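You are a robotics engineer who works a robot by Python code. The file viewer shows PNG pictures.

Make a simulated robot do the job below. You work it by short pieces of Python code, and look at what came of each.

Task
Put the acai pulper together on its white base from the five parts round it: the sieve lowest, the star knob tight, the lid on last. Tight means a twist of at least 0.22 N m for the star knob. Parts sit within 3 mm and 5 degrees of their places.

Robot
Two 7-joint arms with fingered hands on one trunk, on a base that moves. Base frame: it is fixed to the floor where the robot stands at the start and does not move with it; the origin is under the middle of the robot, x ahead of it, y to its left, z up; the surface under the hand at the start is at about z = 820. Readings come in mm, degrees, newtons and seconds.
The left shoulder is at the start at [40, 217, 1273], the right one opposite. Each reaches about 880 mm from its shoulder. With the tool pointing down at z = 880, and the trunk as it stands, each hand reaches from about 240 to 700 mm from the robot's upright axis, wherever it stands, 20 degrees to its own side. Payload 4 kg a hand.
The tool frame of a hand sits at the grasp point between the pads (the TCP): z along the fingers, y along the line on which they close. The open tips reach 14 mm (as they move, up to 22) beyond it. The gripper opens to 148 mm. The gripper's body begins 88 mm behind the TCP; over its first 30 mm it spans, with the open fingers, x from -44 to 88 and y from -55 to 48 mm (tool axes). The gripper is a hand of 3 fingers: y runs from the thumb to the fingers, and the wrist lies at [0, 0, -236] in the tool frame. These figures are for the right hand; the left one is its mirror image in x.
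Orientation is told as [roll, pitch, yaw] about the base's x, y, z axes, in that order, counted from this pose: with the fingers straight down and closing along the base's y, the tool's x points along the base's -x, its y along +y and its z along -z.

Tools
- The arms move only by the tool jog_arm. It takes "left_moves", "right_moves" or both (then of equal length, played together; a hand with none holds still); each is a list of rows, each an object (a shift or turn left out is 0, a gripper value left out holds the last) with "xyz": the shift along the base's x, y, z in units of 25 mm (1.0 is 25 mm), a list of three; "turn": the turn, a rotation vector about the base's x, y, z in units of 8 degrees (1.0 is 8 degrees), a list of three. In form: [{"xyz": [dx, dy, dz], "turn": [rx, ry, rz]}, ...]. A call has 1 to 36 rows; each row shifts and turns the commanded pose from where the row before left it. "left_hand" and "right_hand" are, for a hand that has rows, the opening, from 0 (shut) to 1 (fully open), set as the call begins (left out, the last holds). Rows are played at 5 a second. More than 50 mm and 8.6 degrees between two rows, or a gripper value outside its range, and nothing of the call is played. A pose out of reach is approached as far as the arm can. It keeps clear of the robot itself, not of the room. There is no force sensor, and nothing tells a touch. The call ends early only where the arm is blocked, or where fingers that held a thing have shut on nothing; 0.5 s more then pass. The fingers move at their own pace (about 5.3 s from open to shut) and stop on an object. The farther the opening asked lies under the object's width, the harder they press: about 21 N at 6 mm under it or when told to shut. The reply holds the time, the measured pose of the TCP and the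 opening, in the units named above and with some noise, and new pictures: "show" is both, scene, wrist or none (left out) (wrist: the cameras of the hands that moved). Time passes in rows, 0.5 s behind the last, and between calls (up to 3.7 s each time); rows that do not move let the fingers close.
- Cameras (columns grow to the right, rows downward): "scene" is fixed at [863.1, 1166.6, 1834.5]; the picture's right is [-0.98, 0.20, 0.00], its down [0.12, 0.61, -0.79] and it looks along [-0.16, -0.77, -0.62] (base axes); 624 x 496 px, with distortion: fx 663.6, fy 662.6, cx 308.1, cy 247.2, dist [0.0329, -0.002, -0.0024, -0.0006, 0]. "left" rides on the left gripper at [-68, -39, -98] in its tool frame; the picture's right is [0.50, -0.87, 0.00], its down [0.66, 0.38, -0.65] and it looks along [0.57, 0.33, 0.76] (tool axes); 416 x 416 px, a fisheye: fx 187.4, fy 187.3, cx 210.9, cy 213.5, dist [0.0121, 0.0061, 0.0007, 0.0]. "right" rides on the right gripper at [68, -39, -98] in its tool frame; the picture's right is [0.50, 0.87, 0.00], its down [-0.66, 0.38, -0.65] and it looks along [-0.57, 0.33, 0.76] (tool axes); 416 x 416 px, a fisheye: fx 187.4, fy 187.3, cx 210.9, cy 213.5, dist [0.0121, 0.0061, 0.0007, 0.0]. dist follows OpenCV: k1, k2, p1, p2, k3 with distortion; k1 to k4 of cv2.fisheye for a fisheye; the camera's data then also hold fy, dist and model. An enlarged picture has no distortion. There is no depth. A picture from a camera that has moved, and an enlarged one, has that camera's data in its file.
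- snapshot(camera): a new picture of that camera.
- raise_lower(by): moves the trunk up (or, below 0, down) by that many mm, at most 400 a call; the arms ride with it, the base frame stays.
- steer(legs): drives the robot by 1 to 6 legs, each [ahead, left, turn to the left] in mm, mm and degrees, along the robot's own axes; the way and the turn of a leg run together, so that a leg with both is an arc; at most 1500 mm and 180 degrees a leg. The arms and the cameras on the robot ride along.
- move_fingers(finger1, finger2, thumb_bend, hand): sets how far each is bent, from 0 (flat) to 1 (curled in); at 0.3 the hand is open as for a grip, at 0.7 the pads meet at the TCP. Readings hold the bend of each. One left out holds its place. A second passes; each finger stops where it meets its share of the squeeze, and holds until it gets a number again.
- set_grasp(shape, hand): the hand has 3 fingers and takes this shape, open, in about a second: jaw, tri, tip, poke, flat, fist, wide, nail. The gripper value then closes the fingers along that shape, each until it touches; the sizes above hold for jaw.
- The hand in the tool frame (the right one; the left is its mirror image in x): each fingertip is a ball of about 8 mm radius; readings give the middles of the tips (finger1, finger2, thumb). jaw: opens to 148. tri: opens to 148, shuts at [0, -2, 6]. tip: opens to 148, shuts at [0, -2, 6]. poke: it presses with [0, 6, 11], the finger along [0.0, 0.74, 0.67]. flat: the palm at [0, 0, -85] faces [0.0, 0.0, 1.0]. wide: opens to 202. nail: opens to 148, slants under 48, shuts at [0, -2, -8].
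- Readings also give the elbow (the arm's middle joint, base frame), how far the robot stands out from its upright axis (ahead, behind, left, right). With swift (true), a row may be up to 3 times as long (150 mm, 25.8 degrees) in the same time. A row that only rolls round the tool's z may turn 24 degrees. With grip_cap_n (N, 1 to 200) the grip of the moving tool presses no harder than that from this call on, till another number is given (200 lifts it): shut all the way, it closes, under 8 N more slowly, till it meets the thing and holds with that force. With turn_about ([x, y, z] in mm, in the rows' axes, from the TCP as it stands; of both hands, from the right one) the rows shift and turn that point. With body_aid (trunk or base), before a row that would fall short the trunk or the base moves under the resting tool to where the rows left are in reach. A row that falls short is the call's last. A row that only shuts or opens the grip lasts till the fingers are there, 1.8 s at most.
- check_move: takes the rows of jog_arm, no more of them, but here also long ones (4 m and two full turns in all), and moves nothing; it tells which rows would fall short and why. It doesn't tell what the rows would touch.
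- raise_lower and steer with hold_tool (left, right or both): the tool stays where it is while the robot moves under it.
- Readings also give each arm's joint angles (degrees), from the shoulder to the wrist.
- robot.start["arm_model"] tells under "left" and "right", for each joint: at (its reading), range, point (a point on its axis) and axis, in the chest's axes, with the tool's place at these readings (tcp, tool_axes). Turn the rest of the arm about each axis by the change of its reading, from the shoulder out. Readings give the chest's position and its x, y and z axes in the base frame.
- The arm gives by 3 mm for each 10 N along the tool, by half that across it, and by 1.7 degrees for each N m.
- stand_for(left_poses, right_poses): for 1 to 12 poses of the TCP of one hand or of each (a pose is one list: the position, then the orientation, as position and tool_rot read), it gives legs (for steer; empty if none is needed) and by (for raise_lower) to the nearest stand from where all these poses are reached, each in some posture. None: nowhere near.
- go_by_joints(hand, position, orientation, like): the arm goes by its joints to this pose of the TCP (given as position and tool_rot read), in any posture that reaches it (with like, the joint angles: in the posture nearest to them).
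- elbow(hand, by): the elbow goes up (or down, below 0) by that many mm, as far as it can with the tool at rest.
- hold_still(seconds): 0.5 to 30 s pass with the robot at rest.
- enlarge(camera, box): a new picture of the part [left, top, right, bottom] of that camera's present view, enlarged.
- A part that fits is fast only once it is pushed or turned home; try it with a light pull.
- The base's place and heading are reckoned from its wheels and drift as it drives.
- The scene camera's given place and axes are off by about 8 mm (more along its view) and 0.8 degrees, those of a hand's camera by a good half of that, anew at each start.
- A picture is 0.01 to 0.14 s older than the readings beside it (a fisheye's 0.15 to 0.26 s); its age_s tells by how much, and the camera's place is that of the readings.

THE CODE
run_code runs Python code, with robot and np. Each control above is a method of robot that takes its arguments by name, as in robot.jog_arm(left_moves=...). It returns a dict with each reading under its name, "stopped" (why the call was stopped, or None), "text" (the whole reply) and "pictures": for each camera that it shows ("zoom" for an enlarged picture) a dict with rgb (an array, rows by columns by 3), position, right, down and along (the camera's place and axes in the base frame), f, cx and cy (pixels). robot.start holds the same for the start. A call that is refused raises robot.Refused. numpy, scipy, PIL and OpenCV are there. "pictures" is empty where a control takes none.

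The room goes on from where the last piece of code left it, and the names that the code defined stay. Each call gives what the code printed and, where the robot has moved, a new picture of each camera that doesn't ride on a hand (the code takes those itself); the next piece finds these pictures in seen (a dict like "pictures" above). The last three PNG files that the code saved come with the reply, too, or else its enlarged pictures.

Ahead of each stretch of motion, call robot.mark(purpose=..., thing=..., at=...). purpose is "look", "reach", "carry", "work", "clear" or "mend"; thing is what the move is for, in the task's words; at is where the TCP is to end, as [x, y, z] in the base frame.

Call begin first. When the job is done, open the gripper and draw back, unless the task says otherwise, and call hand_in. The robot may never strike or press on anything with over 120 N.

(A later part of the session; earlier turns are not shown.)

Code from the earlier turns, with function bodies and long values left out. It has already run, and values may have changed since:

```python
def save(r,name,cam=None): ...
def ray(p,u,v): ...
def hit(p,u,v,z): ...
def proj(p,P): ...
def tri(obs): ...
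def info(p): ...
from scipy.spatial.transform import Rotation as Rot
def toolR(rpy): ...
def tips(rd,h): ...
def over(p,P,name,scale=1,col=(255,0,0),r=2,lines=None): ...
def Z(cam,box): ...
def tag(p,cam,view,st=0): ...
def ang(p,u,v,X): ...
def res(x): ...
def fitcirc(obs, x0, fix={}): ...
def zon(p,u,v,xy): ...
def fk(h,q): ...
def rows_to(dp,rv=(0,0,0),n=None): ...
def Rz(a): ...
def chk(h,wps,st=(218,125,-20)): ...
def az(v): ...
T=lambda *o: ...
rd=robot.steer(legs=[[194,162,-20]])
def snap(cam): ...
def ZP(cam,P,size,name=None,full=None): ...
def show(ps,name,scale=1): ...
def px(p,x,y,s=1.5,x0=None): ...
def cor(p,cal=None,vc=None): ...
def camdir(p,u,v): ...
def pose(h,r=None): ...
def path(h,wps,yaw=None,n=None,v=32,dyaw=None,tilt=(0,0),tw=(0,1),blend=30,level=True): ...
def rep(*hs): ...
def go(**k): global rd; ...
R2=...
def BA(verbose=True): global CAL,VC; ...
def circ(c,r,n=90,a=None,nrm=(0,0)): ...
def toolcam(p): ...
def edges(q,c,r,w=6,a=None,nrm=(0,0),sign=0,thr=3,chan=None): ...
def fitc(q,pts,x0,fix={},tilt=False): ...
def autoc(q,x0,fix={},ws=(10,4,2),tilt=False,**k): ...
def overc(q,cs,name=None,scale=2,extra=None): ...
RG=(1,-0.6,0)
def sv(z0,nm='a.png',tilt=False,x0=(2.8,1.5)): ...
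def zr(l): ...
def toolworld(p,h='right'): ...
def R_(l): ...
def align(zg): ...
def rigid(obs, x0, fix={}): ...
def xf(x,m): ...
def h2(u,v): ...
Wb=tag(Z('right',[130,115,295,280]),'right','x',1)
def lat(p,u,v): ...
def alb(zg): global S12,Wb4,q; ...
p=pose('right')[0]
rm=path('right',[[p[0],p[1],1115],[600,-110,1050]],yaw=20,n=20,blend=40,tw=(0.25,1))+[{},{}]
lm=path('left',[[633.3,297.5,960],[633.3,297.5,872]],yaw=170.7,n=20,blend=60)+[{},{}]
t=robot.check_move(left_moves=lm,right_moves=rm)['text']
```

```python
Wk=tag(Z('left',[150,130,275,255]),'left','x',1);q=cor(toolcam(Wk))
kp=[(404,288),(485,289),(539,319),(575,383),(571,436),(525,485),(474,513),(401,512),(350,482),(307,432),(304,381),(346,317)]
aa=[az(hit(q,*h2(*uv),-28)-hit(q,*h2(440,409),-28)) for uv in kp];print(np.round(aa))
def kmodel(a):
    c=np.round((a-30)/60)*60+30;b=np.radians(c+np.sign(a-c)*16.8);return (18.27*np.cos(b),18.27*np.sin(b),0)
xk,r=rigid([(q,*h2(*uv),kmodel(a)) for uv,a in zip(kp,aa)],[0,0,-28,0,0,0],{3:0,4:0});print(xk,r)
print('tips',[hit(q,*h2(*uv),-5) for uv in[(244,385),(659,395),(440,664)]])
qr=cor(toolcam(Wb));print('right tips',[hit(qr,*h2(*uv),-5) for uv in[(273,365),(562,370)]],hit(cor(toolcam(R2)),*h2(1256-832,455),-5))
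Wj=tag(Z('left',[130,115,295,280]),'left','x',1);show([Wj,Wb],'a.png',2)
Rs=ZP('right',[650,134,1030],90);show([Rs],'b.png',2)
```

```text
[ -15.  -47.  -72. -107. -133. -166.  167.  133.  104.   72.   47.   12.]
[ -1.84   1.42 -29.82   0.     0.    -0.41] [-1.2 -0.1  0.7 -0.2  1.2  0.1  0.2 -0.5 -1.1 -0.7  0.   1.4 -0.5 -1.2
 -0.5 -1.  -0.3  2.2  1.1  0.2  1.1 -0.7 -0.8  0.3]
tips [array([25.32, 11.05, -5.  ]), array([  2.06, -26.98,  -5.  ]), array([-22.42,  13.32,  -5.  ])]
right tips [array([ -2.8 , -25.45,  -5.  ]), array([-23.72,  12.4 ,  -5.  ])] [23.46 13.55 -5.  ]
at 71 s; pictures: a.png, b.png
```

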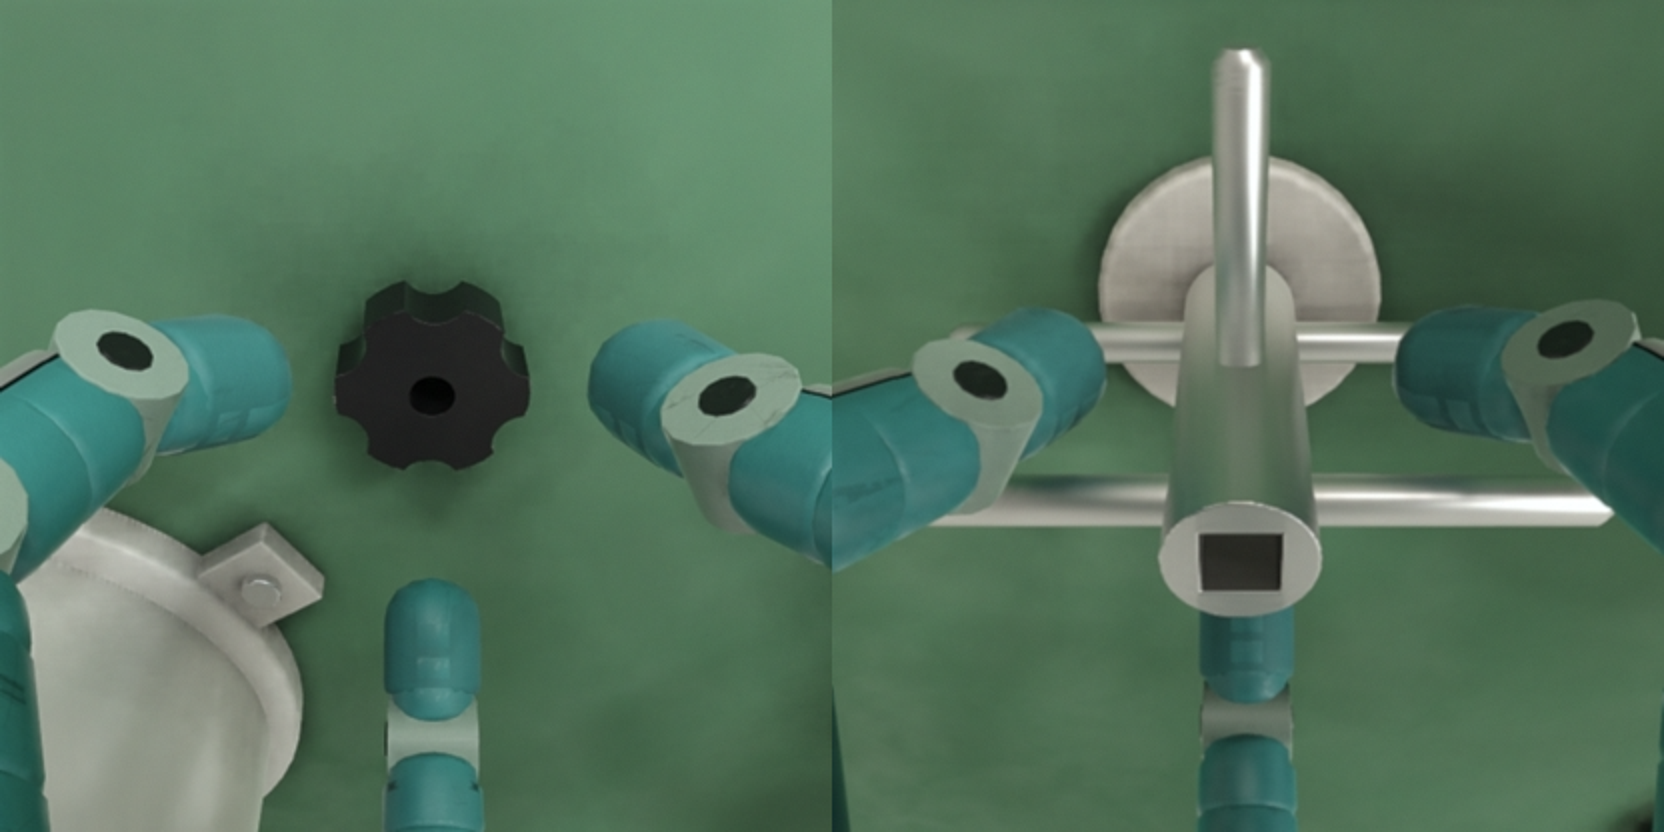

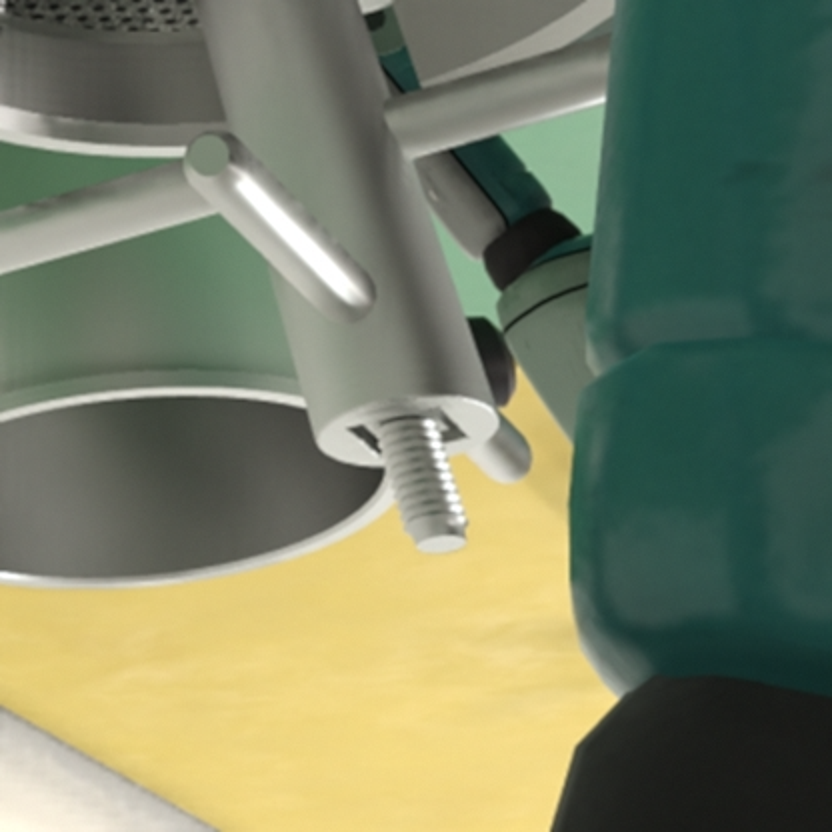

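```python
p=pose('left')[0]
go(left_moves=path('left',[p+[0.2,-0.7,-31.5]],n=5,level=False)+[{},{}],left_hand=0.32)
Wk1=tag(Z('left',[150,150,275,275]),'left','x',1)
go(left_moves=[{}]*4,left_hand=0)
Wk2=tag(Z('left',[150,150,275,275]),'left','x',1);show([Wk1,Wk2],'a.png',2)
S13=ZP('scene',[633,297,850],90);show([S13],'b.png',2)
```

```text
t 72.0 stopped None trunk [-442.0, 63.0]
left [631.6, 297.0, 841.2] [0.1, -0.1, 170.9] open 48.0 [0.57, 0.57, 0.57] [[-27.5, 16.0, 5.8], [27.2, 16.2, 5.9], [0.1, -31.3, 6.3]] q [35.0, 62.1, -63.1, 124.1, -153.8, 100.9, 127.6] elb [548.9, 561.4, 1124.9]
["left joints allow a turn about the tool's z of: [340.0, -60.0]"]
t 74.0 stopped None trunk [-442.0, 63.0]
left [631.5, 297.1, 841.2] [0.1, -0.1, 170.9] open 30.0 [0.64, 0.64, 0.63] [[-18.2, 11.3, 4.1], [17.7, 10.9, 5.5], [-0.1, -20.3, 4.7]] q [35.0, 62.1, -63.1, 124.1, -153.9, 100.9, 127.6] elb [550.0, 559.1, 1122.3]
["left joints allow a turn about the tool's z of: [340.0, -60.0]"]
at 74 s; pictures: scene, a.png, b.png
```

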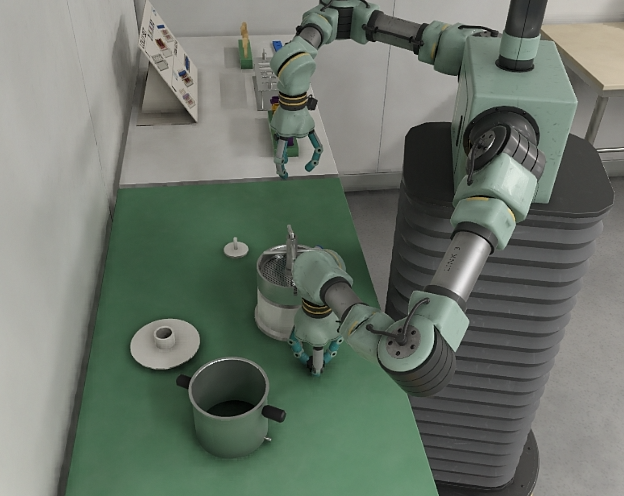

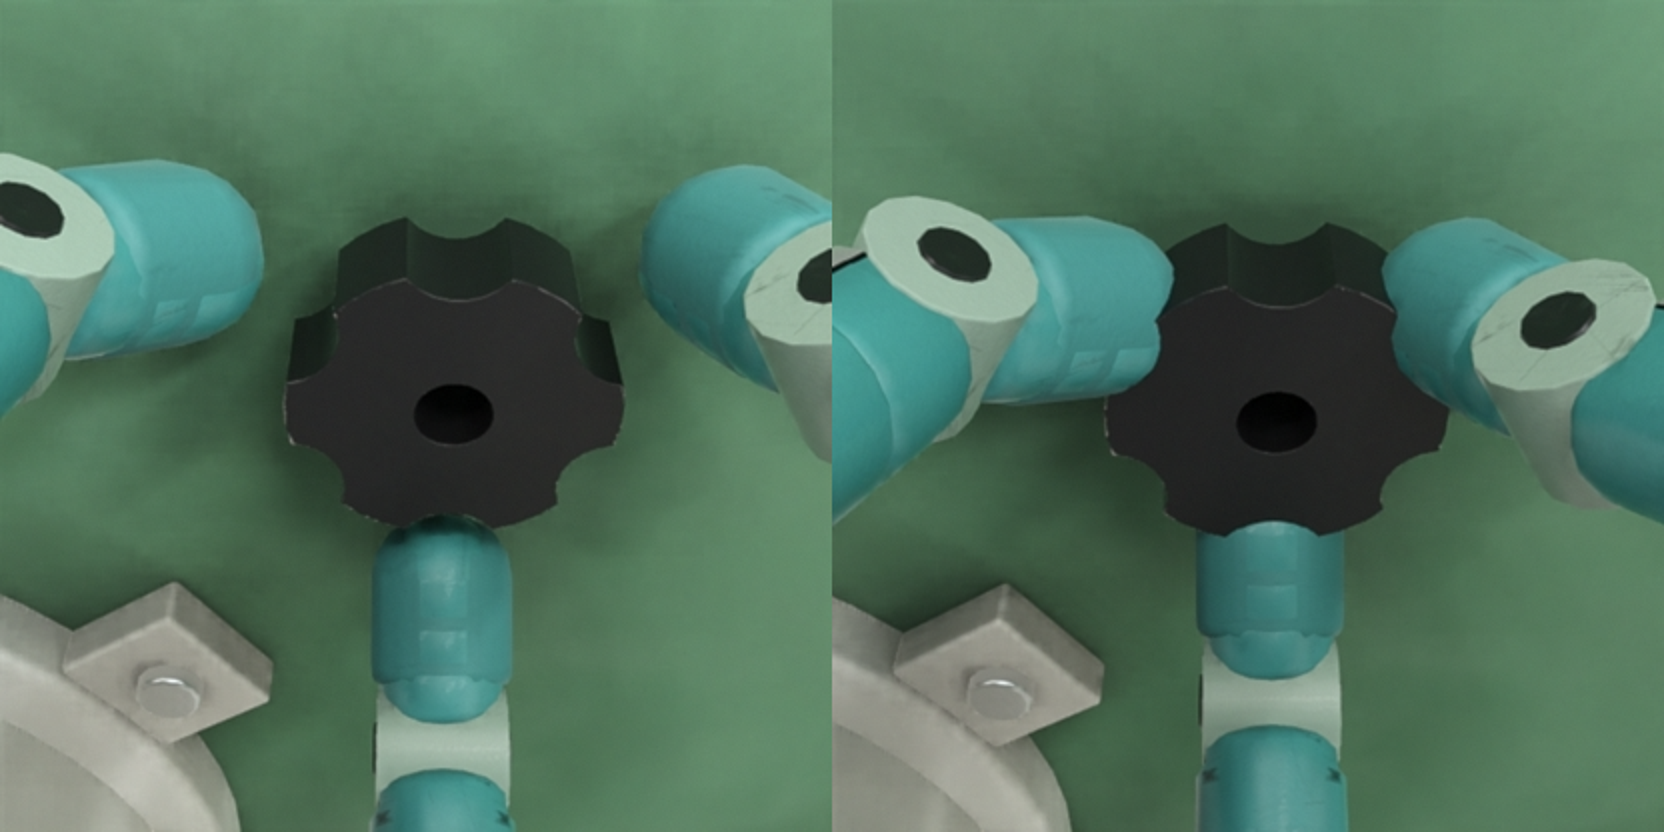

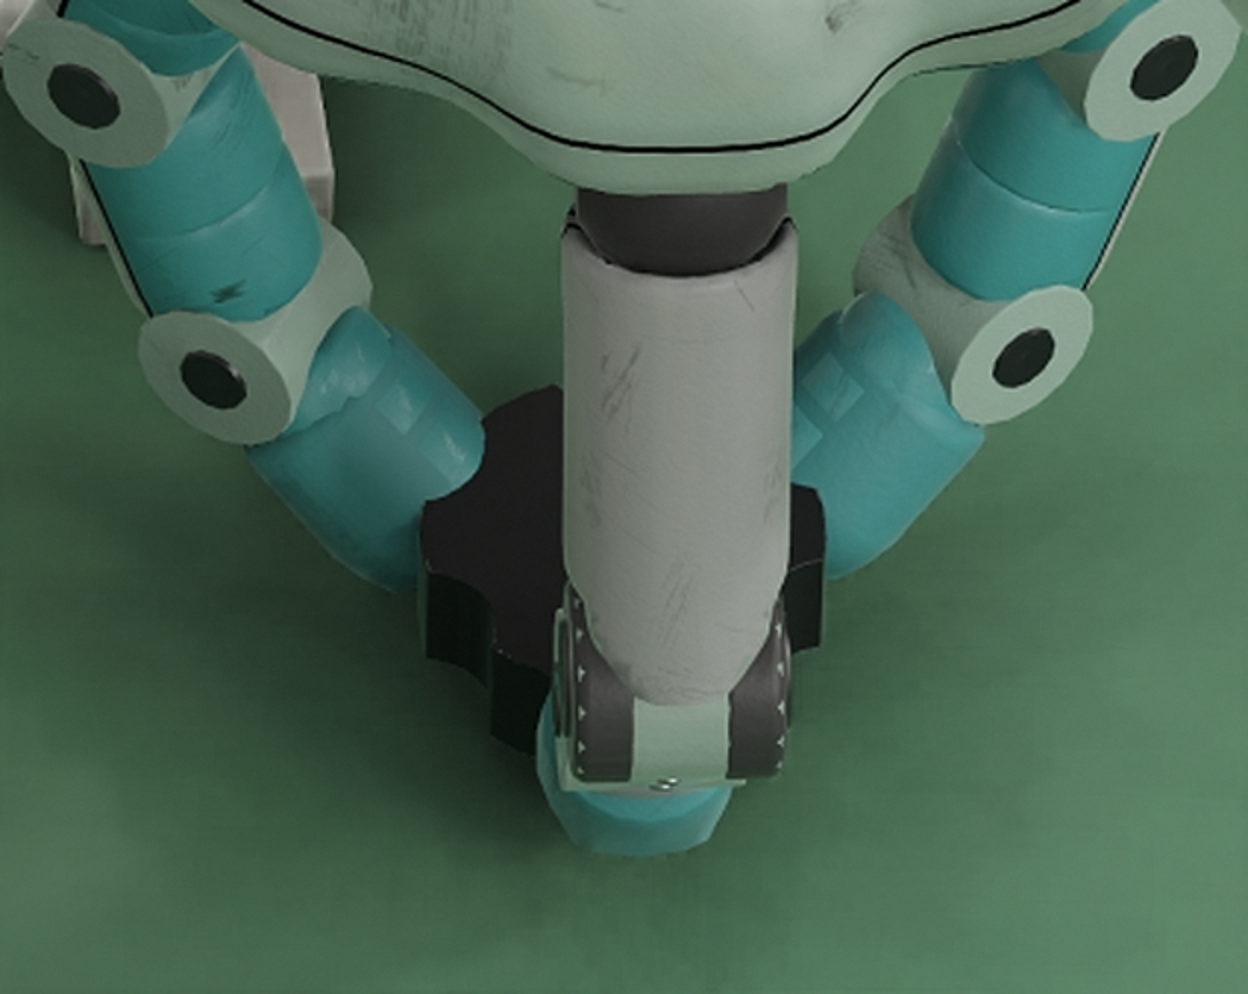

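```python
p=pose('left')[0]
for dy in (50,40,30,20,10,0):
    lm=path('left',[[p[0],p[1],930],[638,245,1092],[648.5,134.3,1079]],dyaw=dy,n=22,blend=50,tw=(0.1,0.9),tilt=(0.1,-0.1))+[{},{}]
    t=robot.check_move(left_moves=lm)['text'];print(dy,t)
    if 'short' not in t: break
dy-=8
lm=path('left',[[p[0],p[1],930],[638,245,1092],[648.5,134.3,1079]],dyaw=dy,n=22,blend=50,tw=(0.1,0.9),tilt=(0.1,-0.1))+[{},{}]
robot.mark(purpose='carry',thing='star knob',at=[648.5,134.3,1079])
go(left_moves=lm)
Wk3=tag(Z('left',[150,150,275,275]),'left','x',1);Wk4=tag(Z('left',[125,85,300,260]),'left','x',1);show([Wk3,Wk4],'a.png',2)
S14=ZP('scene',[650,134,1060],90);show([S14],'b.png',2)
Rs2=ZP('right',[650,134,1055],70);show([Rs2],'c.png',2)
```

```text
50 every row is in reach
left fingertips at the last pose, as now bent (base frame): [[642.0, 114.0, 1075.0], [670.0, 137.0, 1074.0], [636.0, 149.0, 1074.0]]
t 78.9 stopped None trunk [-442.0, 63.0]
left [649.3, 133.3, 1078.2] [-0.1, 0.0, -147.3] open 30.3 [0.64, 0.64, 0.62] [[-18.3, 10.5, 3.1], [17.9, 10.1, 3.4], [0.3, -21.1, 4.6]] q [76.4, 36.7, -62.7, 122.7, -148.1, 146.3, 167.6] elb [677.2, 390.7, 1212.2]
["left joints allow a turn about the tool's z of: [360.0, -20.0]"]
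at 79 s; pictures: scene, a.png, b.png, c.png
```

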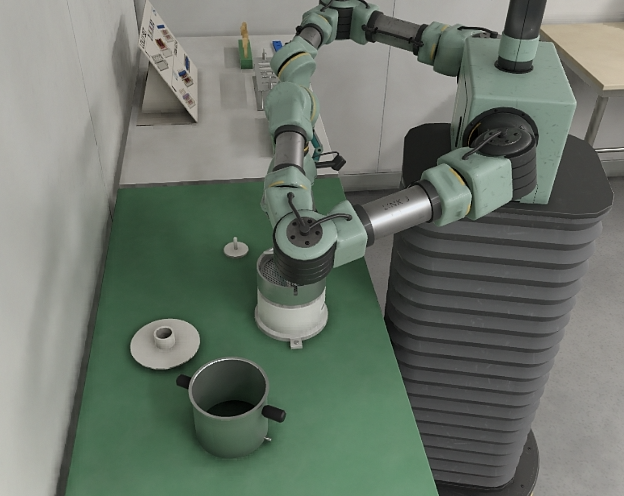

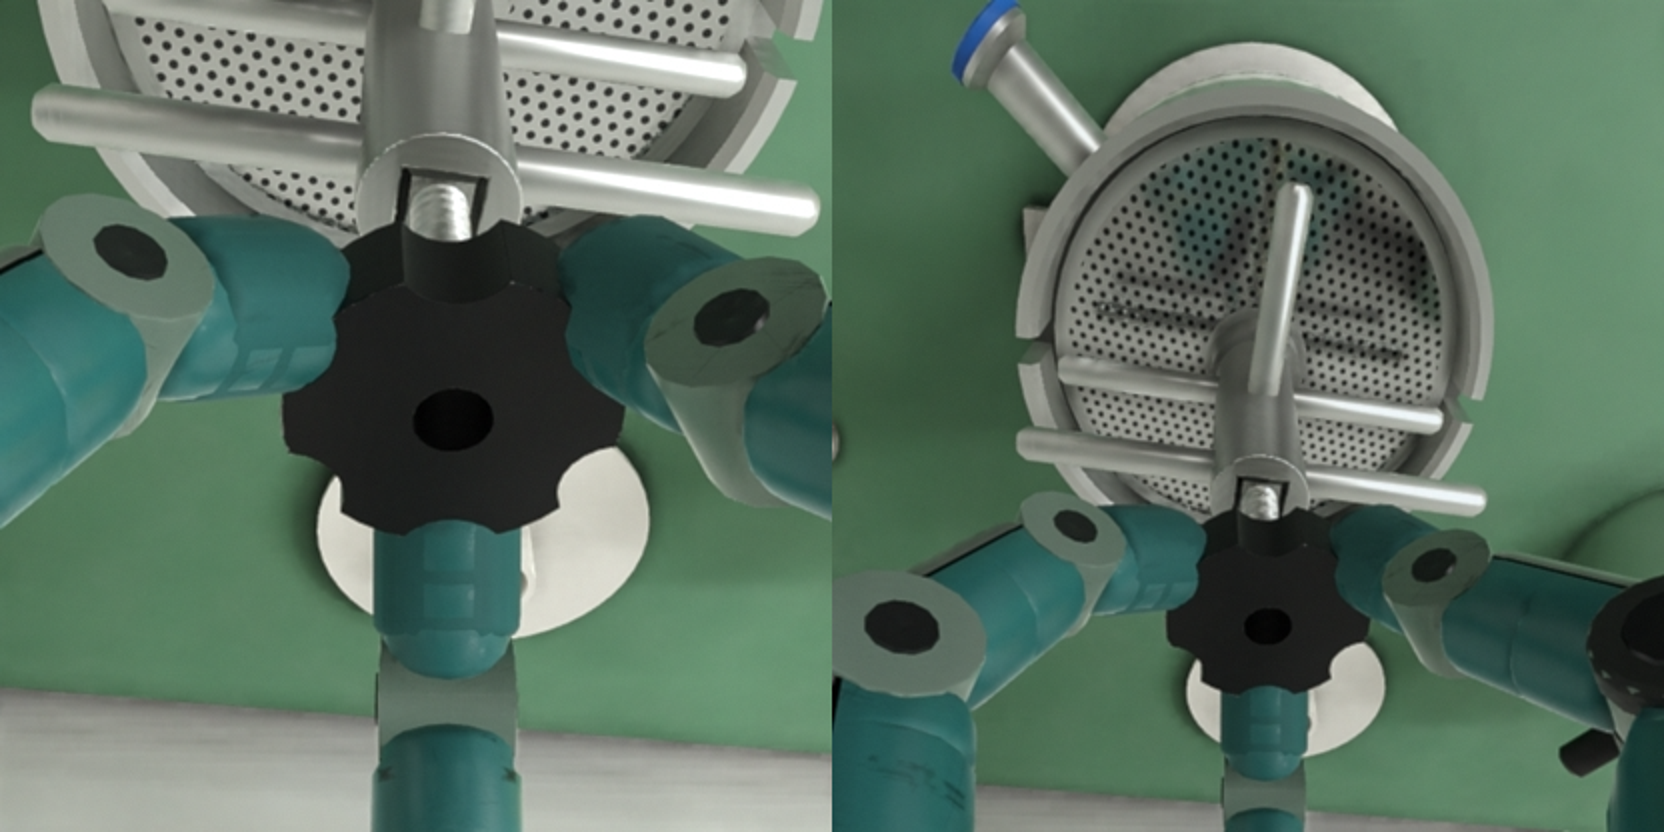

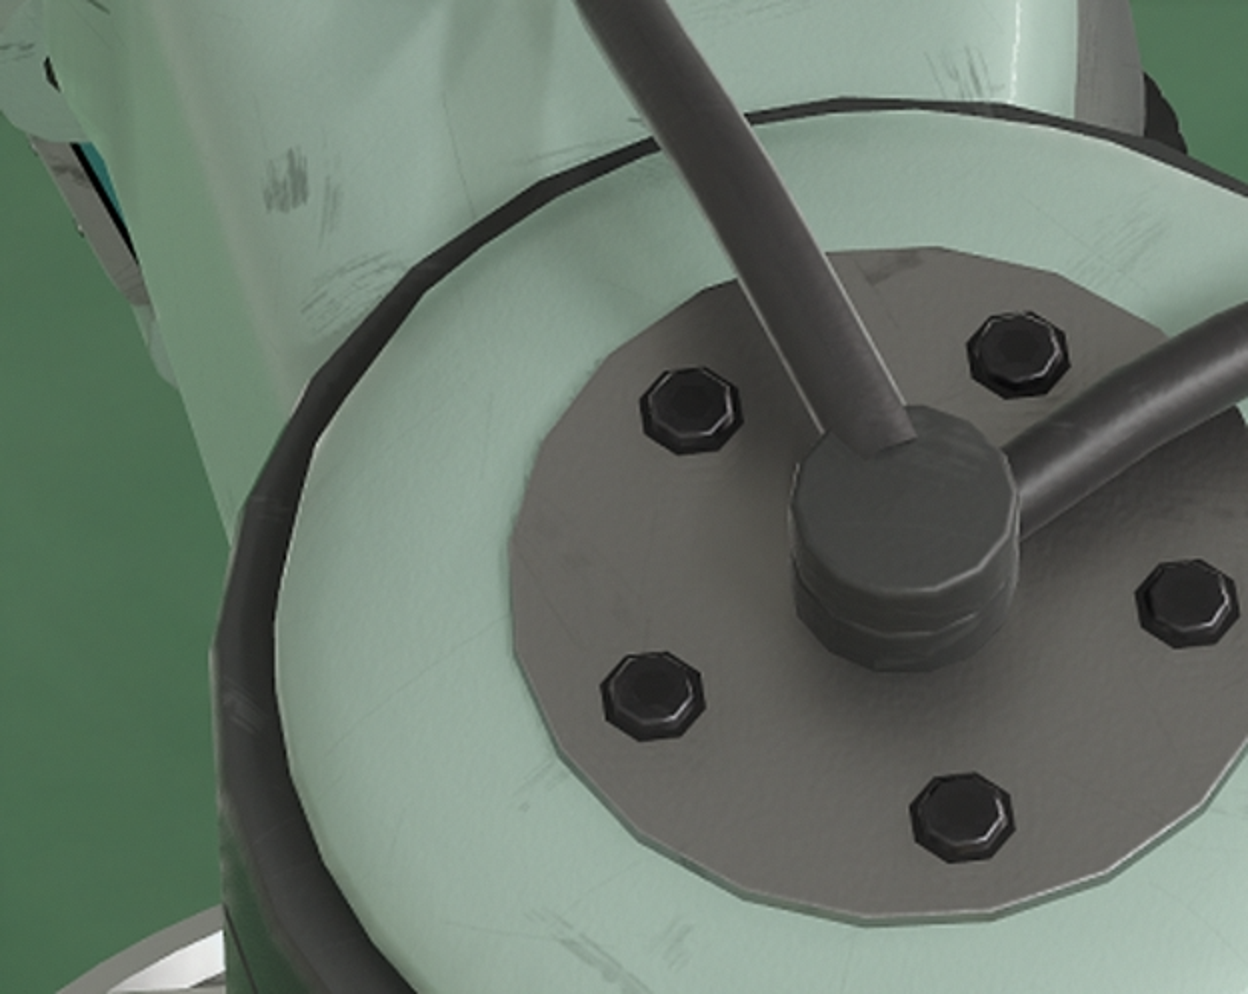

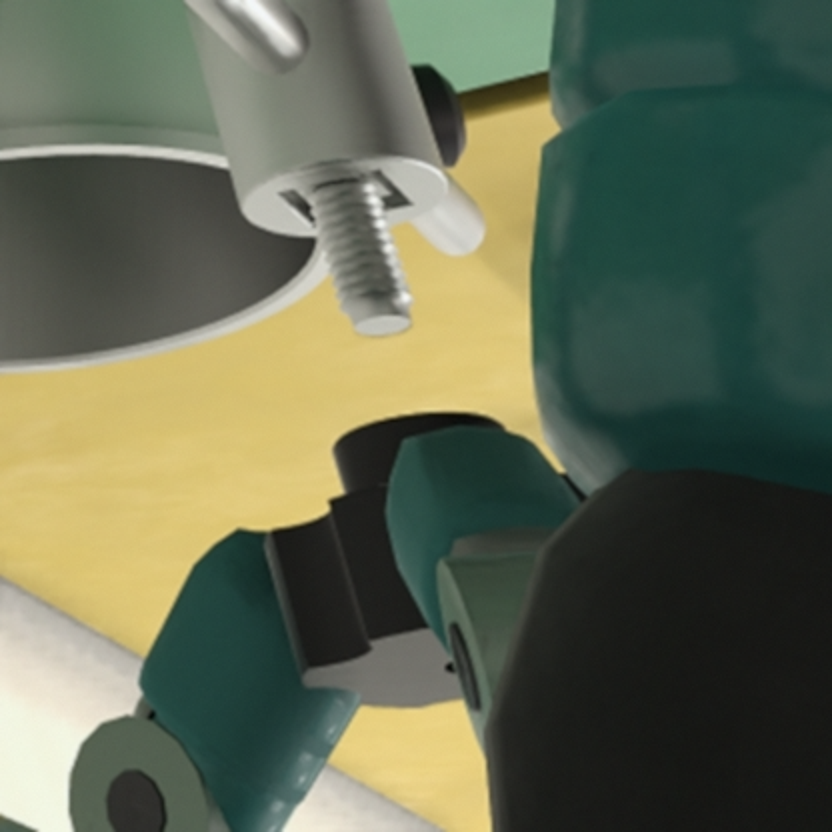

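```python
Wk3=tag(Z('left',[150,150,275,275]),'left','x',1);Wk4=tag(Z('left',[125,85,300,260]),'left','x',1)
q=cor(toolcam(Wk3))
kp=[(403,287),(509,284),(617,446),(558,508),(496,534),(405,535),(341,509),(288,451)]
aa=[az(hit(q,*h2(*uv),2)-hit(q,*h2(453,420),2)) for uv in kp]
obk=[(q,*h2(*uv),kmodel(a)) for uv,a in zip(kp,aa)]+[(q,*h2(453.5,420.5),(0,0,0))]
obk+=[(q,*h2(401,222),np.array(kmodel(aa[0]))+[0,0,-12]),(q,*h2(502,220),np.array(kmodel(aa[1]))+[0,0,-12])]
xk,r=rigid(obk,[0,0,2,0,0,0]);print(xk,r)
xk0,r=rigid(obk,[0,0,2,0,0,0],{3:0,4:0});print(xk0,r)
Mw=Rot.from_euler('xyz',rd['left_tool_rot'],degrees=True)
print('knob top, bottom',Mw.apply(xf(xk,[(0,0,0),(0,0,-20)])),Mw.apply(xk0[:3]))
q4=toolworld(Wk4,'left')
bb,e=autoc(q4,[1,-1,-113,71.45],{3:71.45},a=np.r_[50:75:1,95:255:1,275:290:1],ws=(10,4,2),chan=RG,sign=-1,thr=1.5,tilt=True);print('bowl',bb,e)
q3=toolworld(Wk3,'left')
bt,e=autoc(q3,[*hit(q3,*h2(440,205),bb[2]+72),11.43],{2:bb[2]+71.8},a=np.r_[90:270:3],ws=(4,2),thr=1.5);print('beater top',bt,e)
overc(q4,[bb,bt],'a.png');overc(q3,[bt],'b.png')
print('right cam lateral',lat(Rs2,*h2(383,325)),lat(Rs2,*h2(344,197)),lat(Rs2,*h2(420,441)),lat(Rs2,*h2(334,452)),lat(Rs2,*h2(504,428)))
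```

```text
[-0.31 -0.01  4.42  0.24 -0.78  0.59] [-0.6 -0.6  0.8  0.2 -1.2  0.9  0.9 -0.3 -0.4 -0.4 -0.  -0.3  0.3  0.5
  0.8  0.4 -0.3  0.3  0.  -0.6 -0.2 -0.2]
[-0.49  0.11  4.11  0.    0.    0.76] [-0.9 -1.1  0.2 -0.1 -1.3  1.2  0.9  0.1 -0.3  0.   0.1 -0.2  0.5  0.4
  1.  -0.  -0.5  0.1  0.3 -0.4 -0.1  0.1]
knob top, bottom [[  0.26   0.17   4.42]
 [  0.05  -0.02 -15.58]] [0.47 0.17 4.11]
bowl [  -0.02   -0.54 -110.78   71.45   -0.1     0.57] (0.01, 142, 156)
beater top [ -0.2   -0.46 -38.98  11.57   0.     0.  ] (0.01, 26, 28)
right cam lateral (-1.46, 1051.3) (-1.47, 1038.1) (-1.61, 1062.4) (7.28, 1062.6) (-10.22, 1062.3)
at 79 s; pictures: a.png, b.png
```

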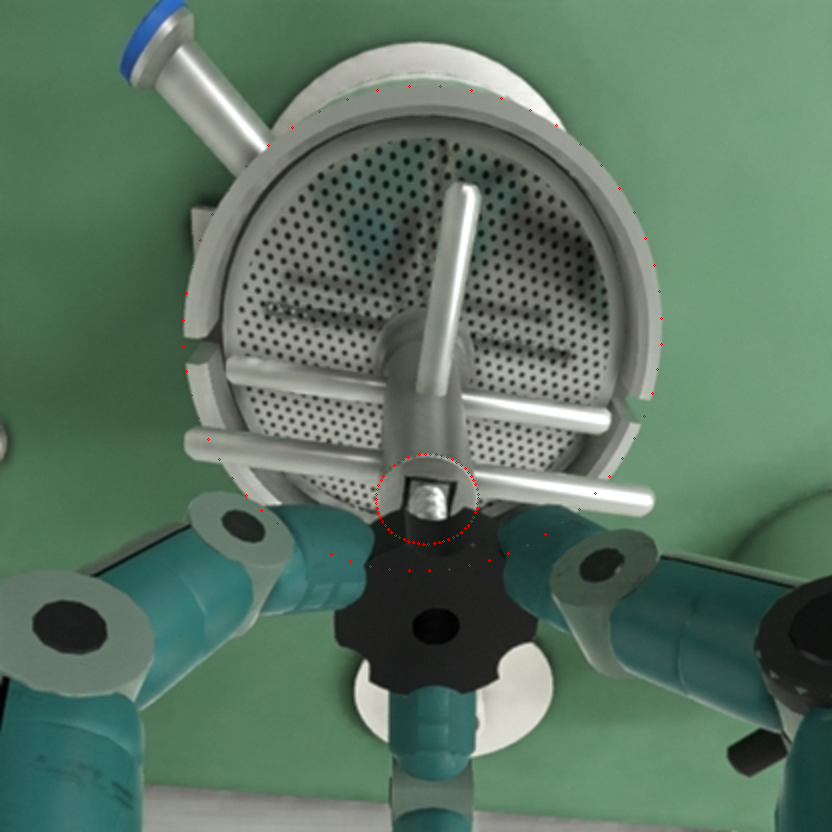

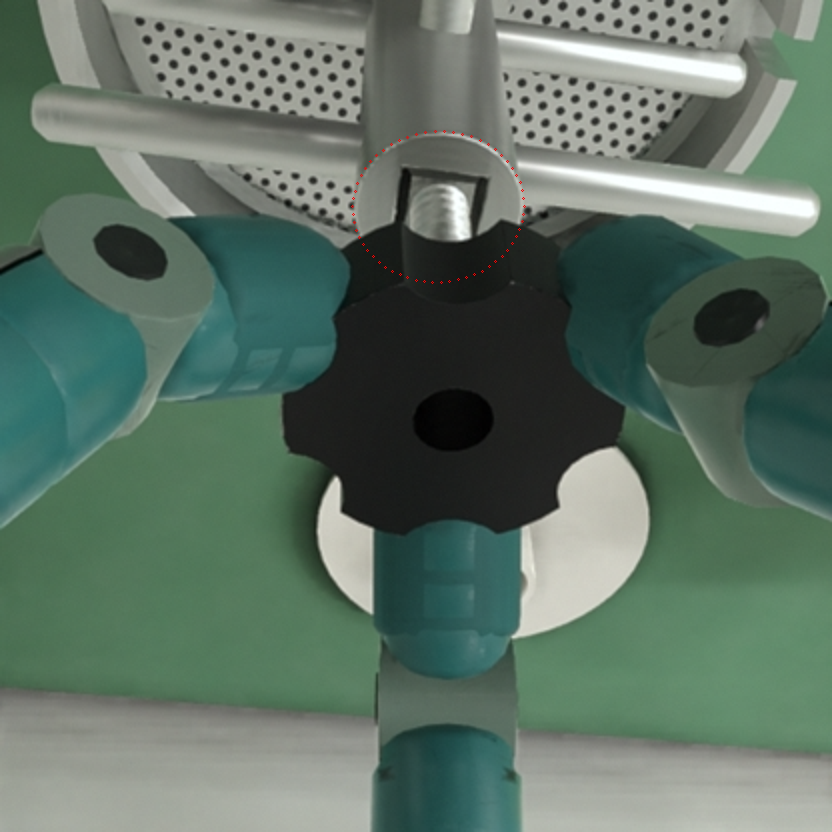

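```python
robot.mark(purpose='carry',thing='star knob',at=[649.2,133,1064])
go(left_moves=R_([(-0.1,-0.4,-3),(0,0,-4),(0,0,-3),(0,0,-2),(0,0,-2),(0,0,0),(0,0,0)]))
KL=[]
def kv(zg):
    W3=tag(Z('left',[150,150,275,275]),'left','x',1);W4=tag(Z('left',[125,85,300,260]),'left','x',1);q4=toolworld(W4,'left')
    a0=rd['left_tool_rot'][2]+150+180
    bb,e=autoc(q4,[0,0,zg,71.45],{3:71.45},a=a0+np.r_[-110:110:1.5],ws=(10,4,2),chan=RG,sign=-1,thr=1.5,tilt=True);print('bowl',bb,e)
    Rk=ZP('right',[650,134,1055],70);show([W3,W4],'a.png',2);show([Rk],'c.png',2);KL.append((rd,W3,W4,Rk,bb))
kv(-97)
```

```text
t 80.4 stopped None trunk [-442.0, 63.0]
left [648.3, 133.3, 1064.8] [-0.1, 0.0, -147.3] open 30.3 [0.64, 0.64, 0.62] [[-18.3, 10.5, 3.1], [17.9, 10.1, 3.4], [0.3, -21.1, 4.6]] q [74.3, 36.8, -63.0, 123.2, -149.3, 145.0, 168.2] elb [673.4, 392.8, 1205.3]
["left joints allow a turn about the tool's z of: [360.0, -10.0]"]
bowl [  0.47  -0.2  -96.91  71.45  -0.04   0.61] (0.02, 115, 121)
at 80 s; pictures: scene, a.png, c.png
```

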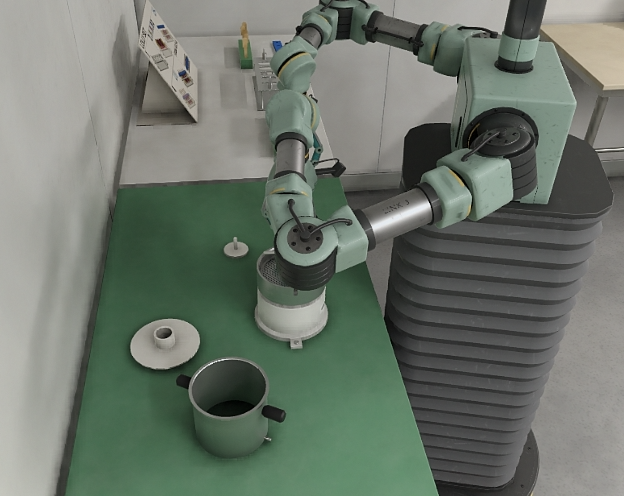

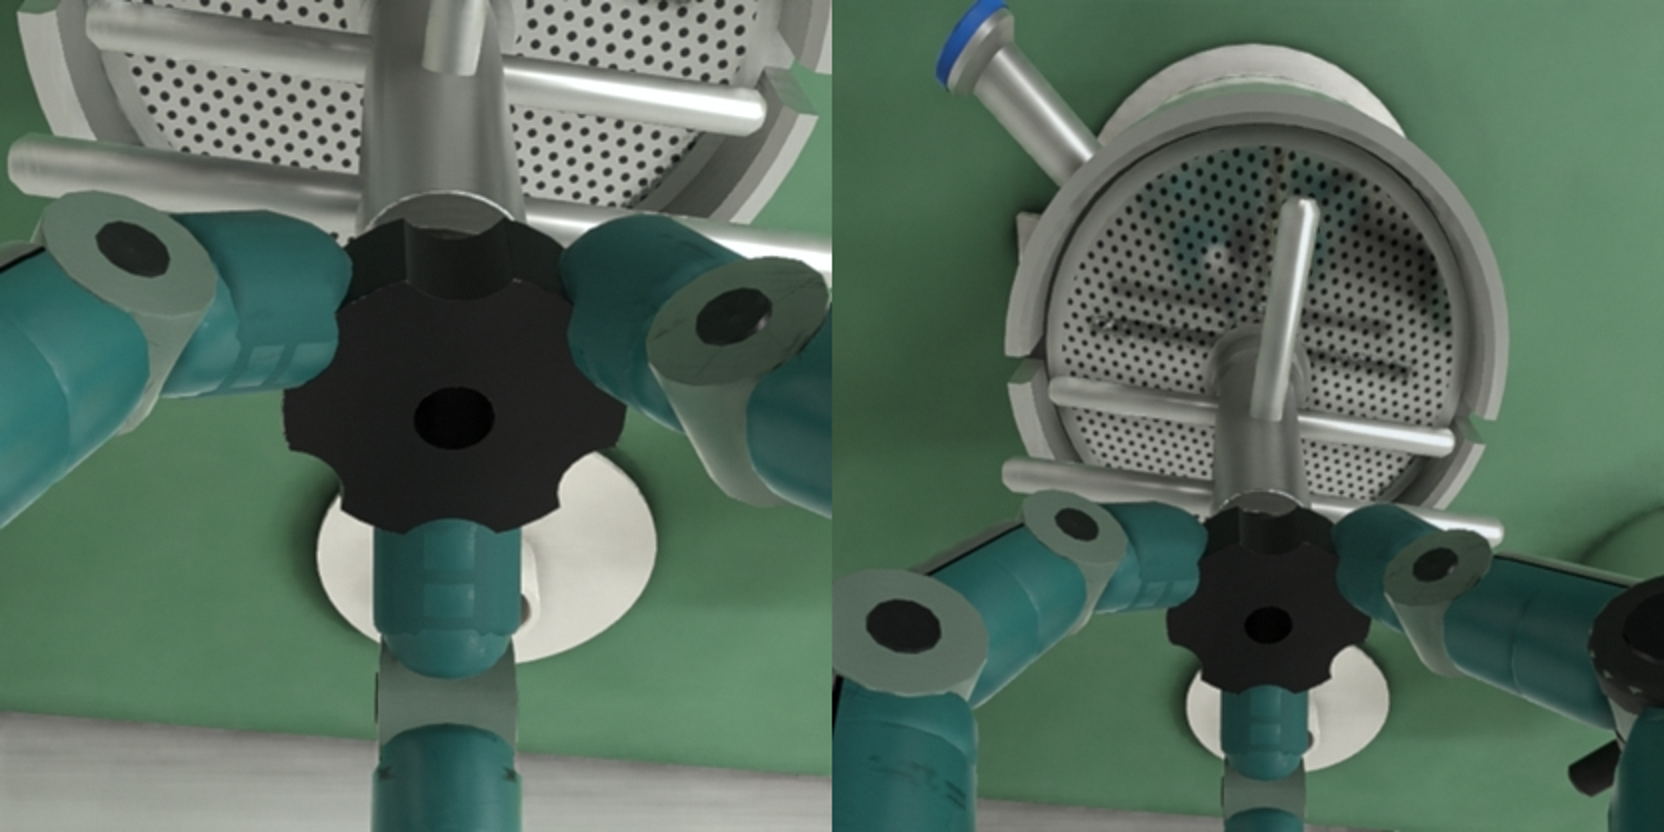

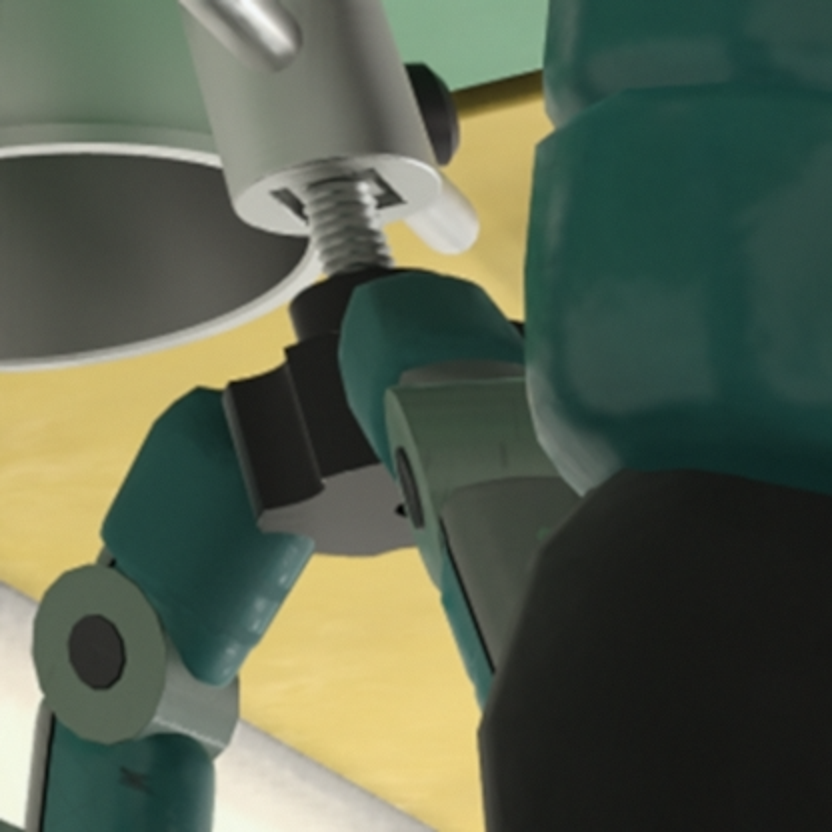

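```python
robot.mark(purpose='work',thing='star knob',at=[648.7,133.3,1055])
go(left_moves=rows_to([0,0,-2.8],[0,0,-64],n=8)+[{},{}])
kv(-94.5)
```

```text
t 82.5 stopped None trunk [-442.0, 63.0]
left [648.2, 133.5, 1060.9] [-0.1, -0.3, 149.1] open 29.8 [0.64, 0.64, 0.62] [[-17.6, 10.4, 5.1], [18.1, 9.0, 3.4], [0.3, -21.1, 4.6]] q [81.9, 39.2, -73.8, 123.2, -135.8, 129.1, 116.0] elb [678.2, 402.0, 1234.0]
["left joints allow a turn about the tool's z of: [300.0, -80.0]"]
bowl [ -0.01   0.41 -93.81  71.45  -0.19   0.07] (0.0, 98, 100)
at 83 s; pictures: scene, a.png, c.png
```

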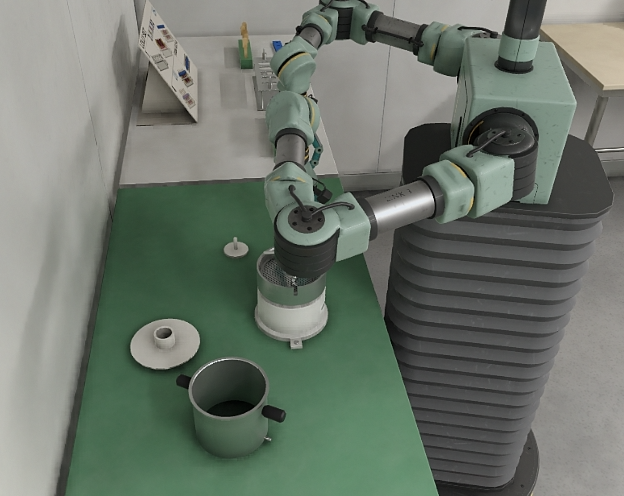

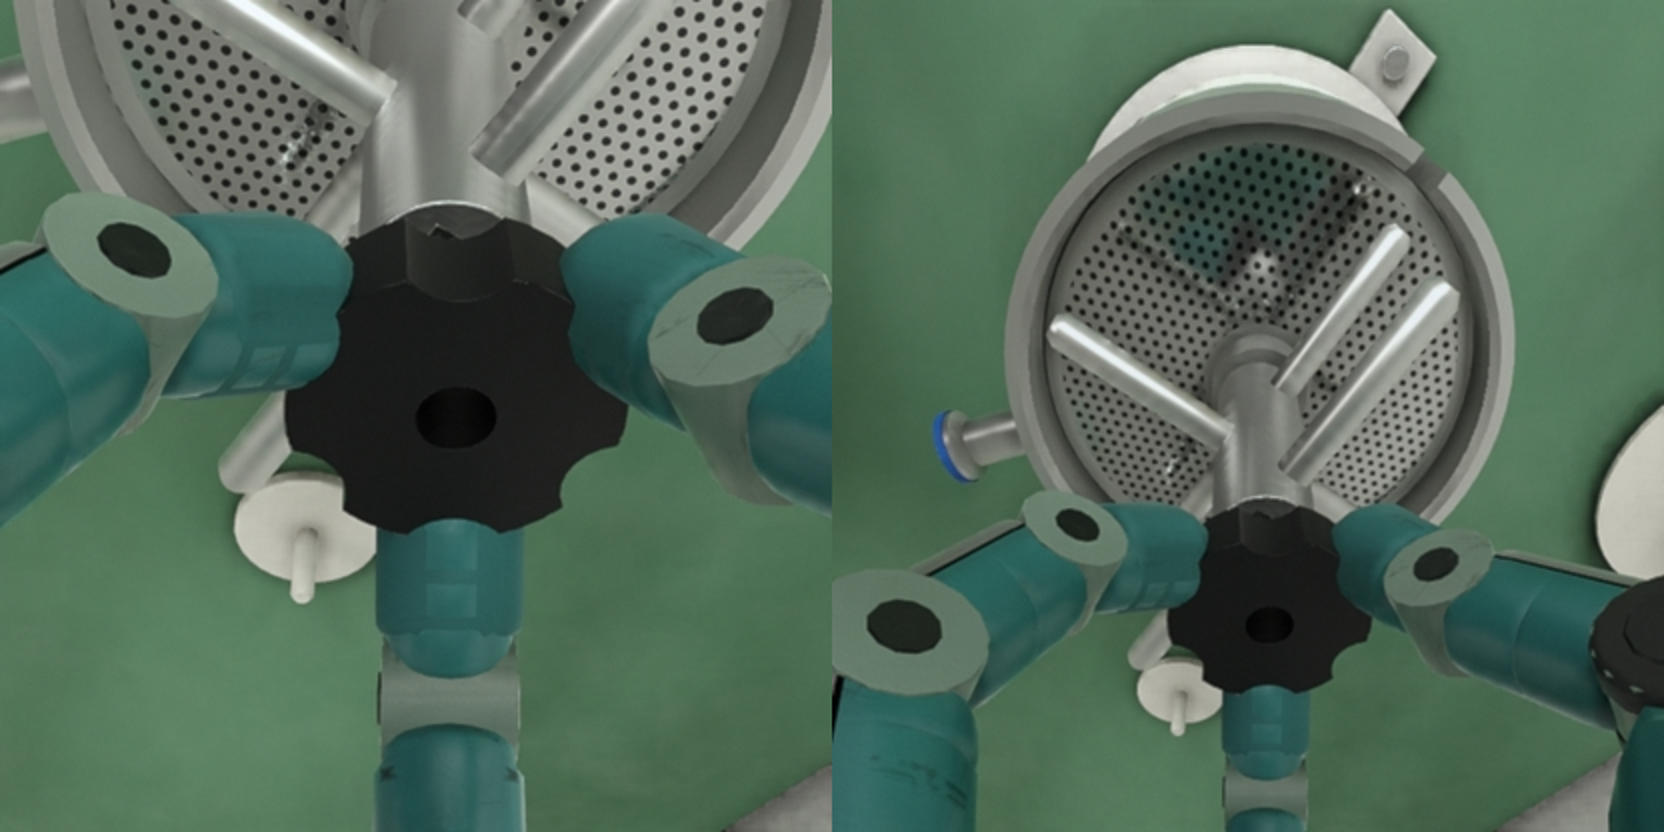

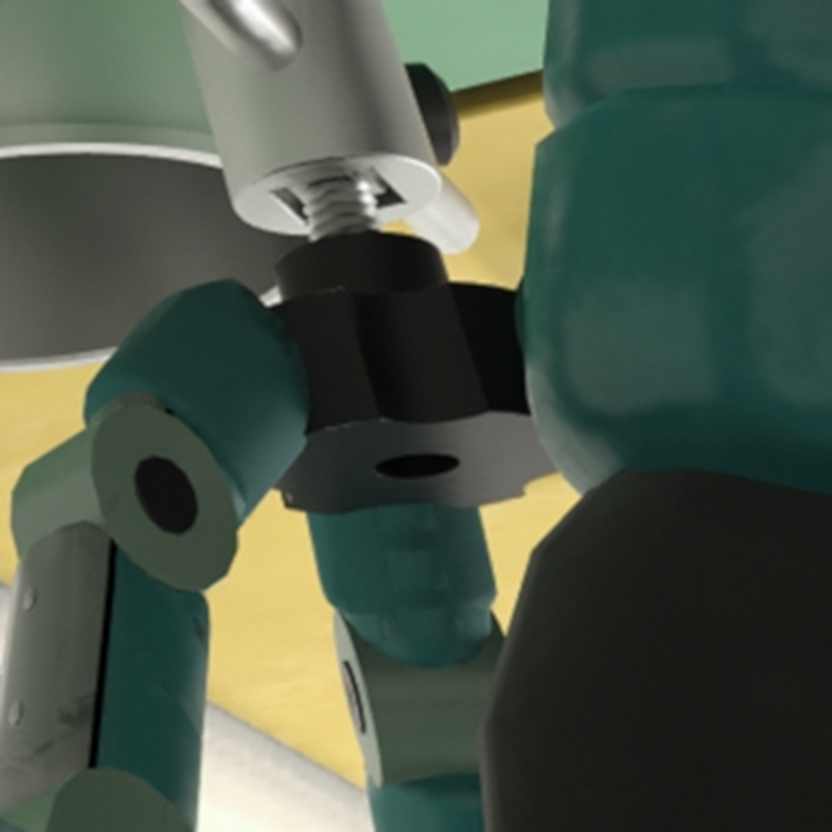

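```python
go(left_moves=rows_to([0,0,-3],[0,0,-30],n=4)+rows_to([0,0,-0.5],[0,0,-30],n=4)+[{},{}])
kv(-91)
```

```text
t 84.6 stopped None trunk [-442.0, 63.0]
left [648.7, 133.1, 1060.2] [-0.2, -0.1, 88.7] open 29.5 [0.64, 0.64, 0.62] [[-17.6, 10.4, 5.1], [18.1, 9.0, 3.4], [0.3, -21.1, 4.6]] q [89.1, 40.4, -83.7, 123.3, -127.1, 117.1, 62.5] elb [674.6, 409.2, 1269.2]
["left joints allow a turn about the tool's z of: [240.0, -140.0]"]
bowl [  0.38   0.26 -91.94  71.45   0.25  -0.21] (0.01, 111, 115)
at 85 s; pictures: scene, a.png, c.png
```

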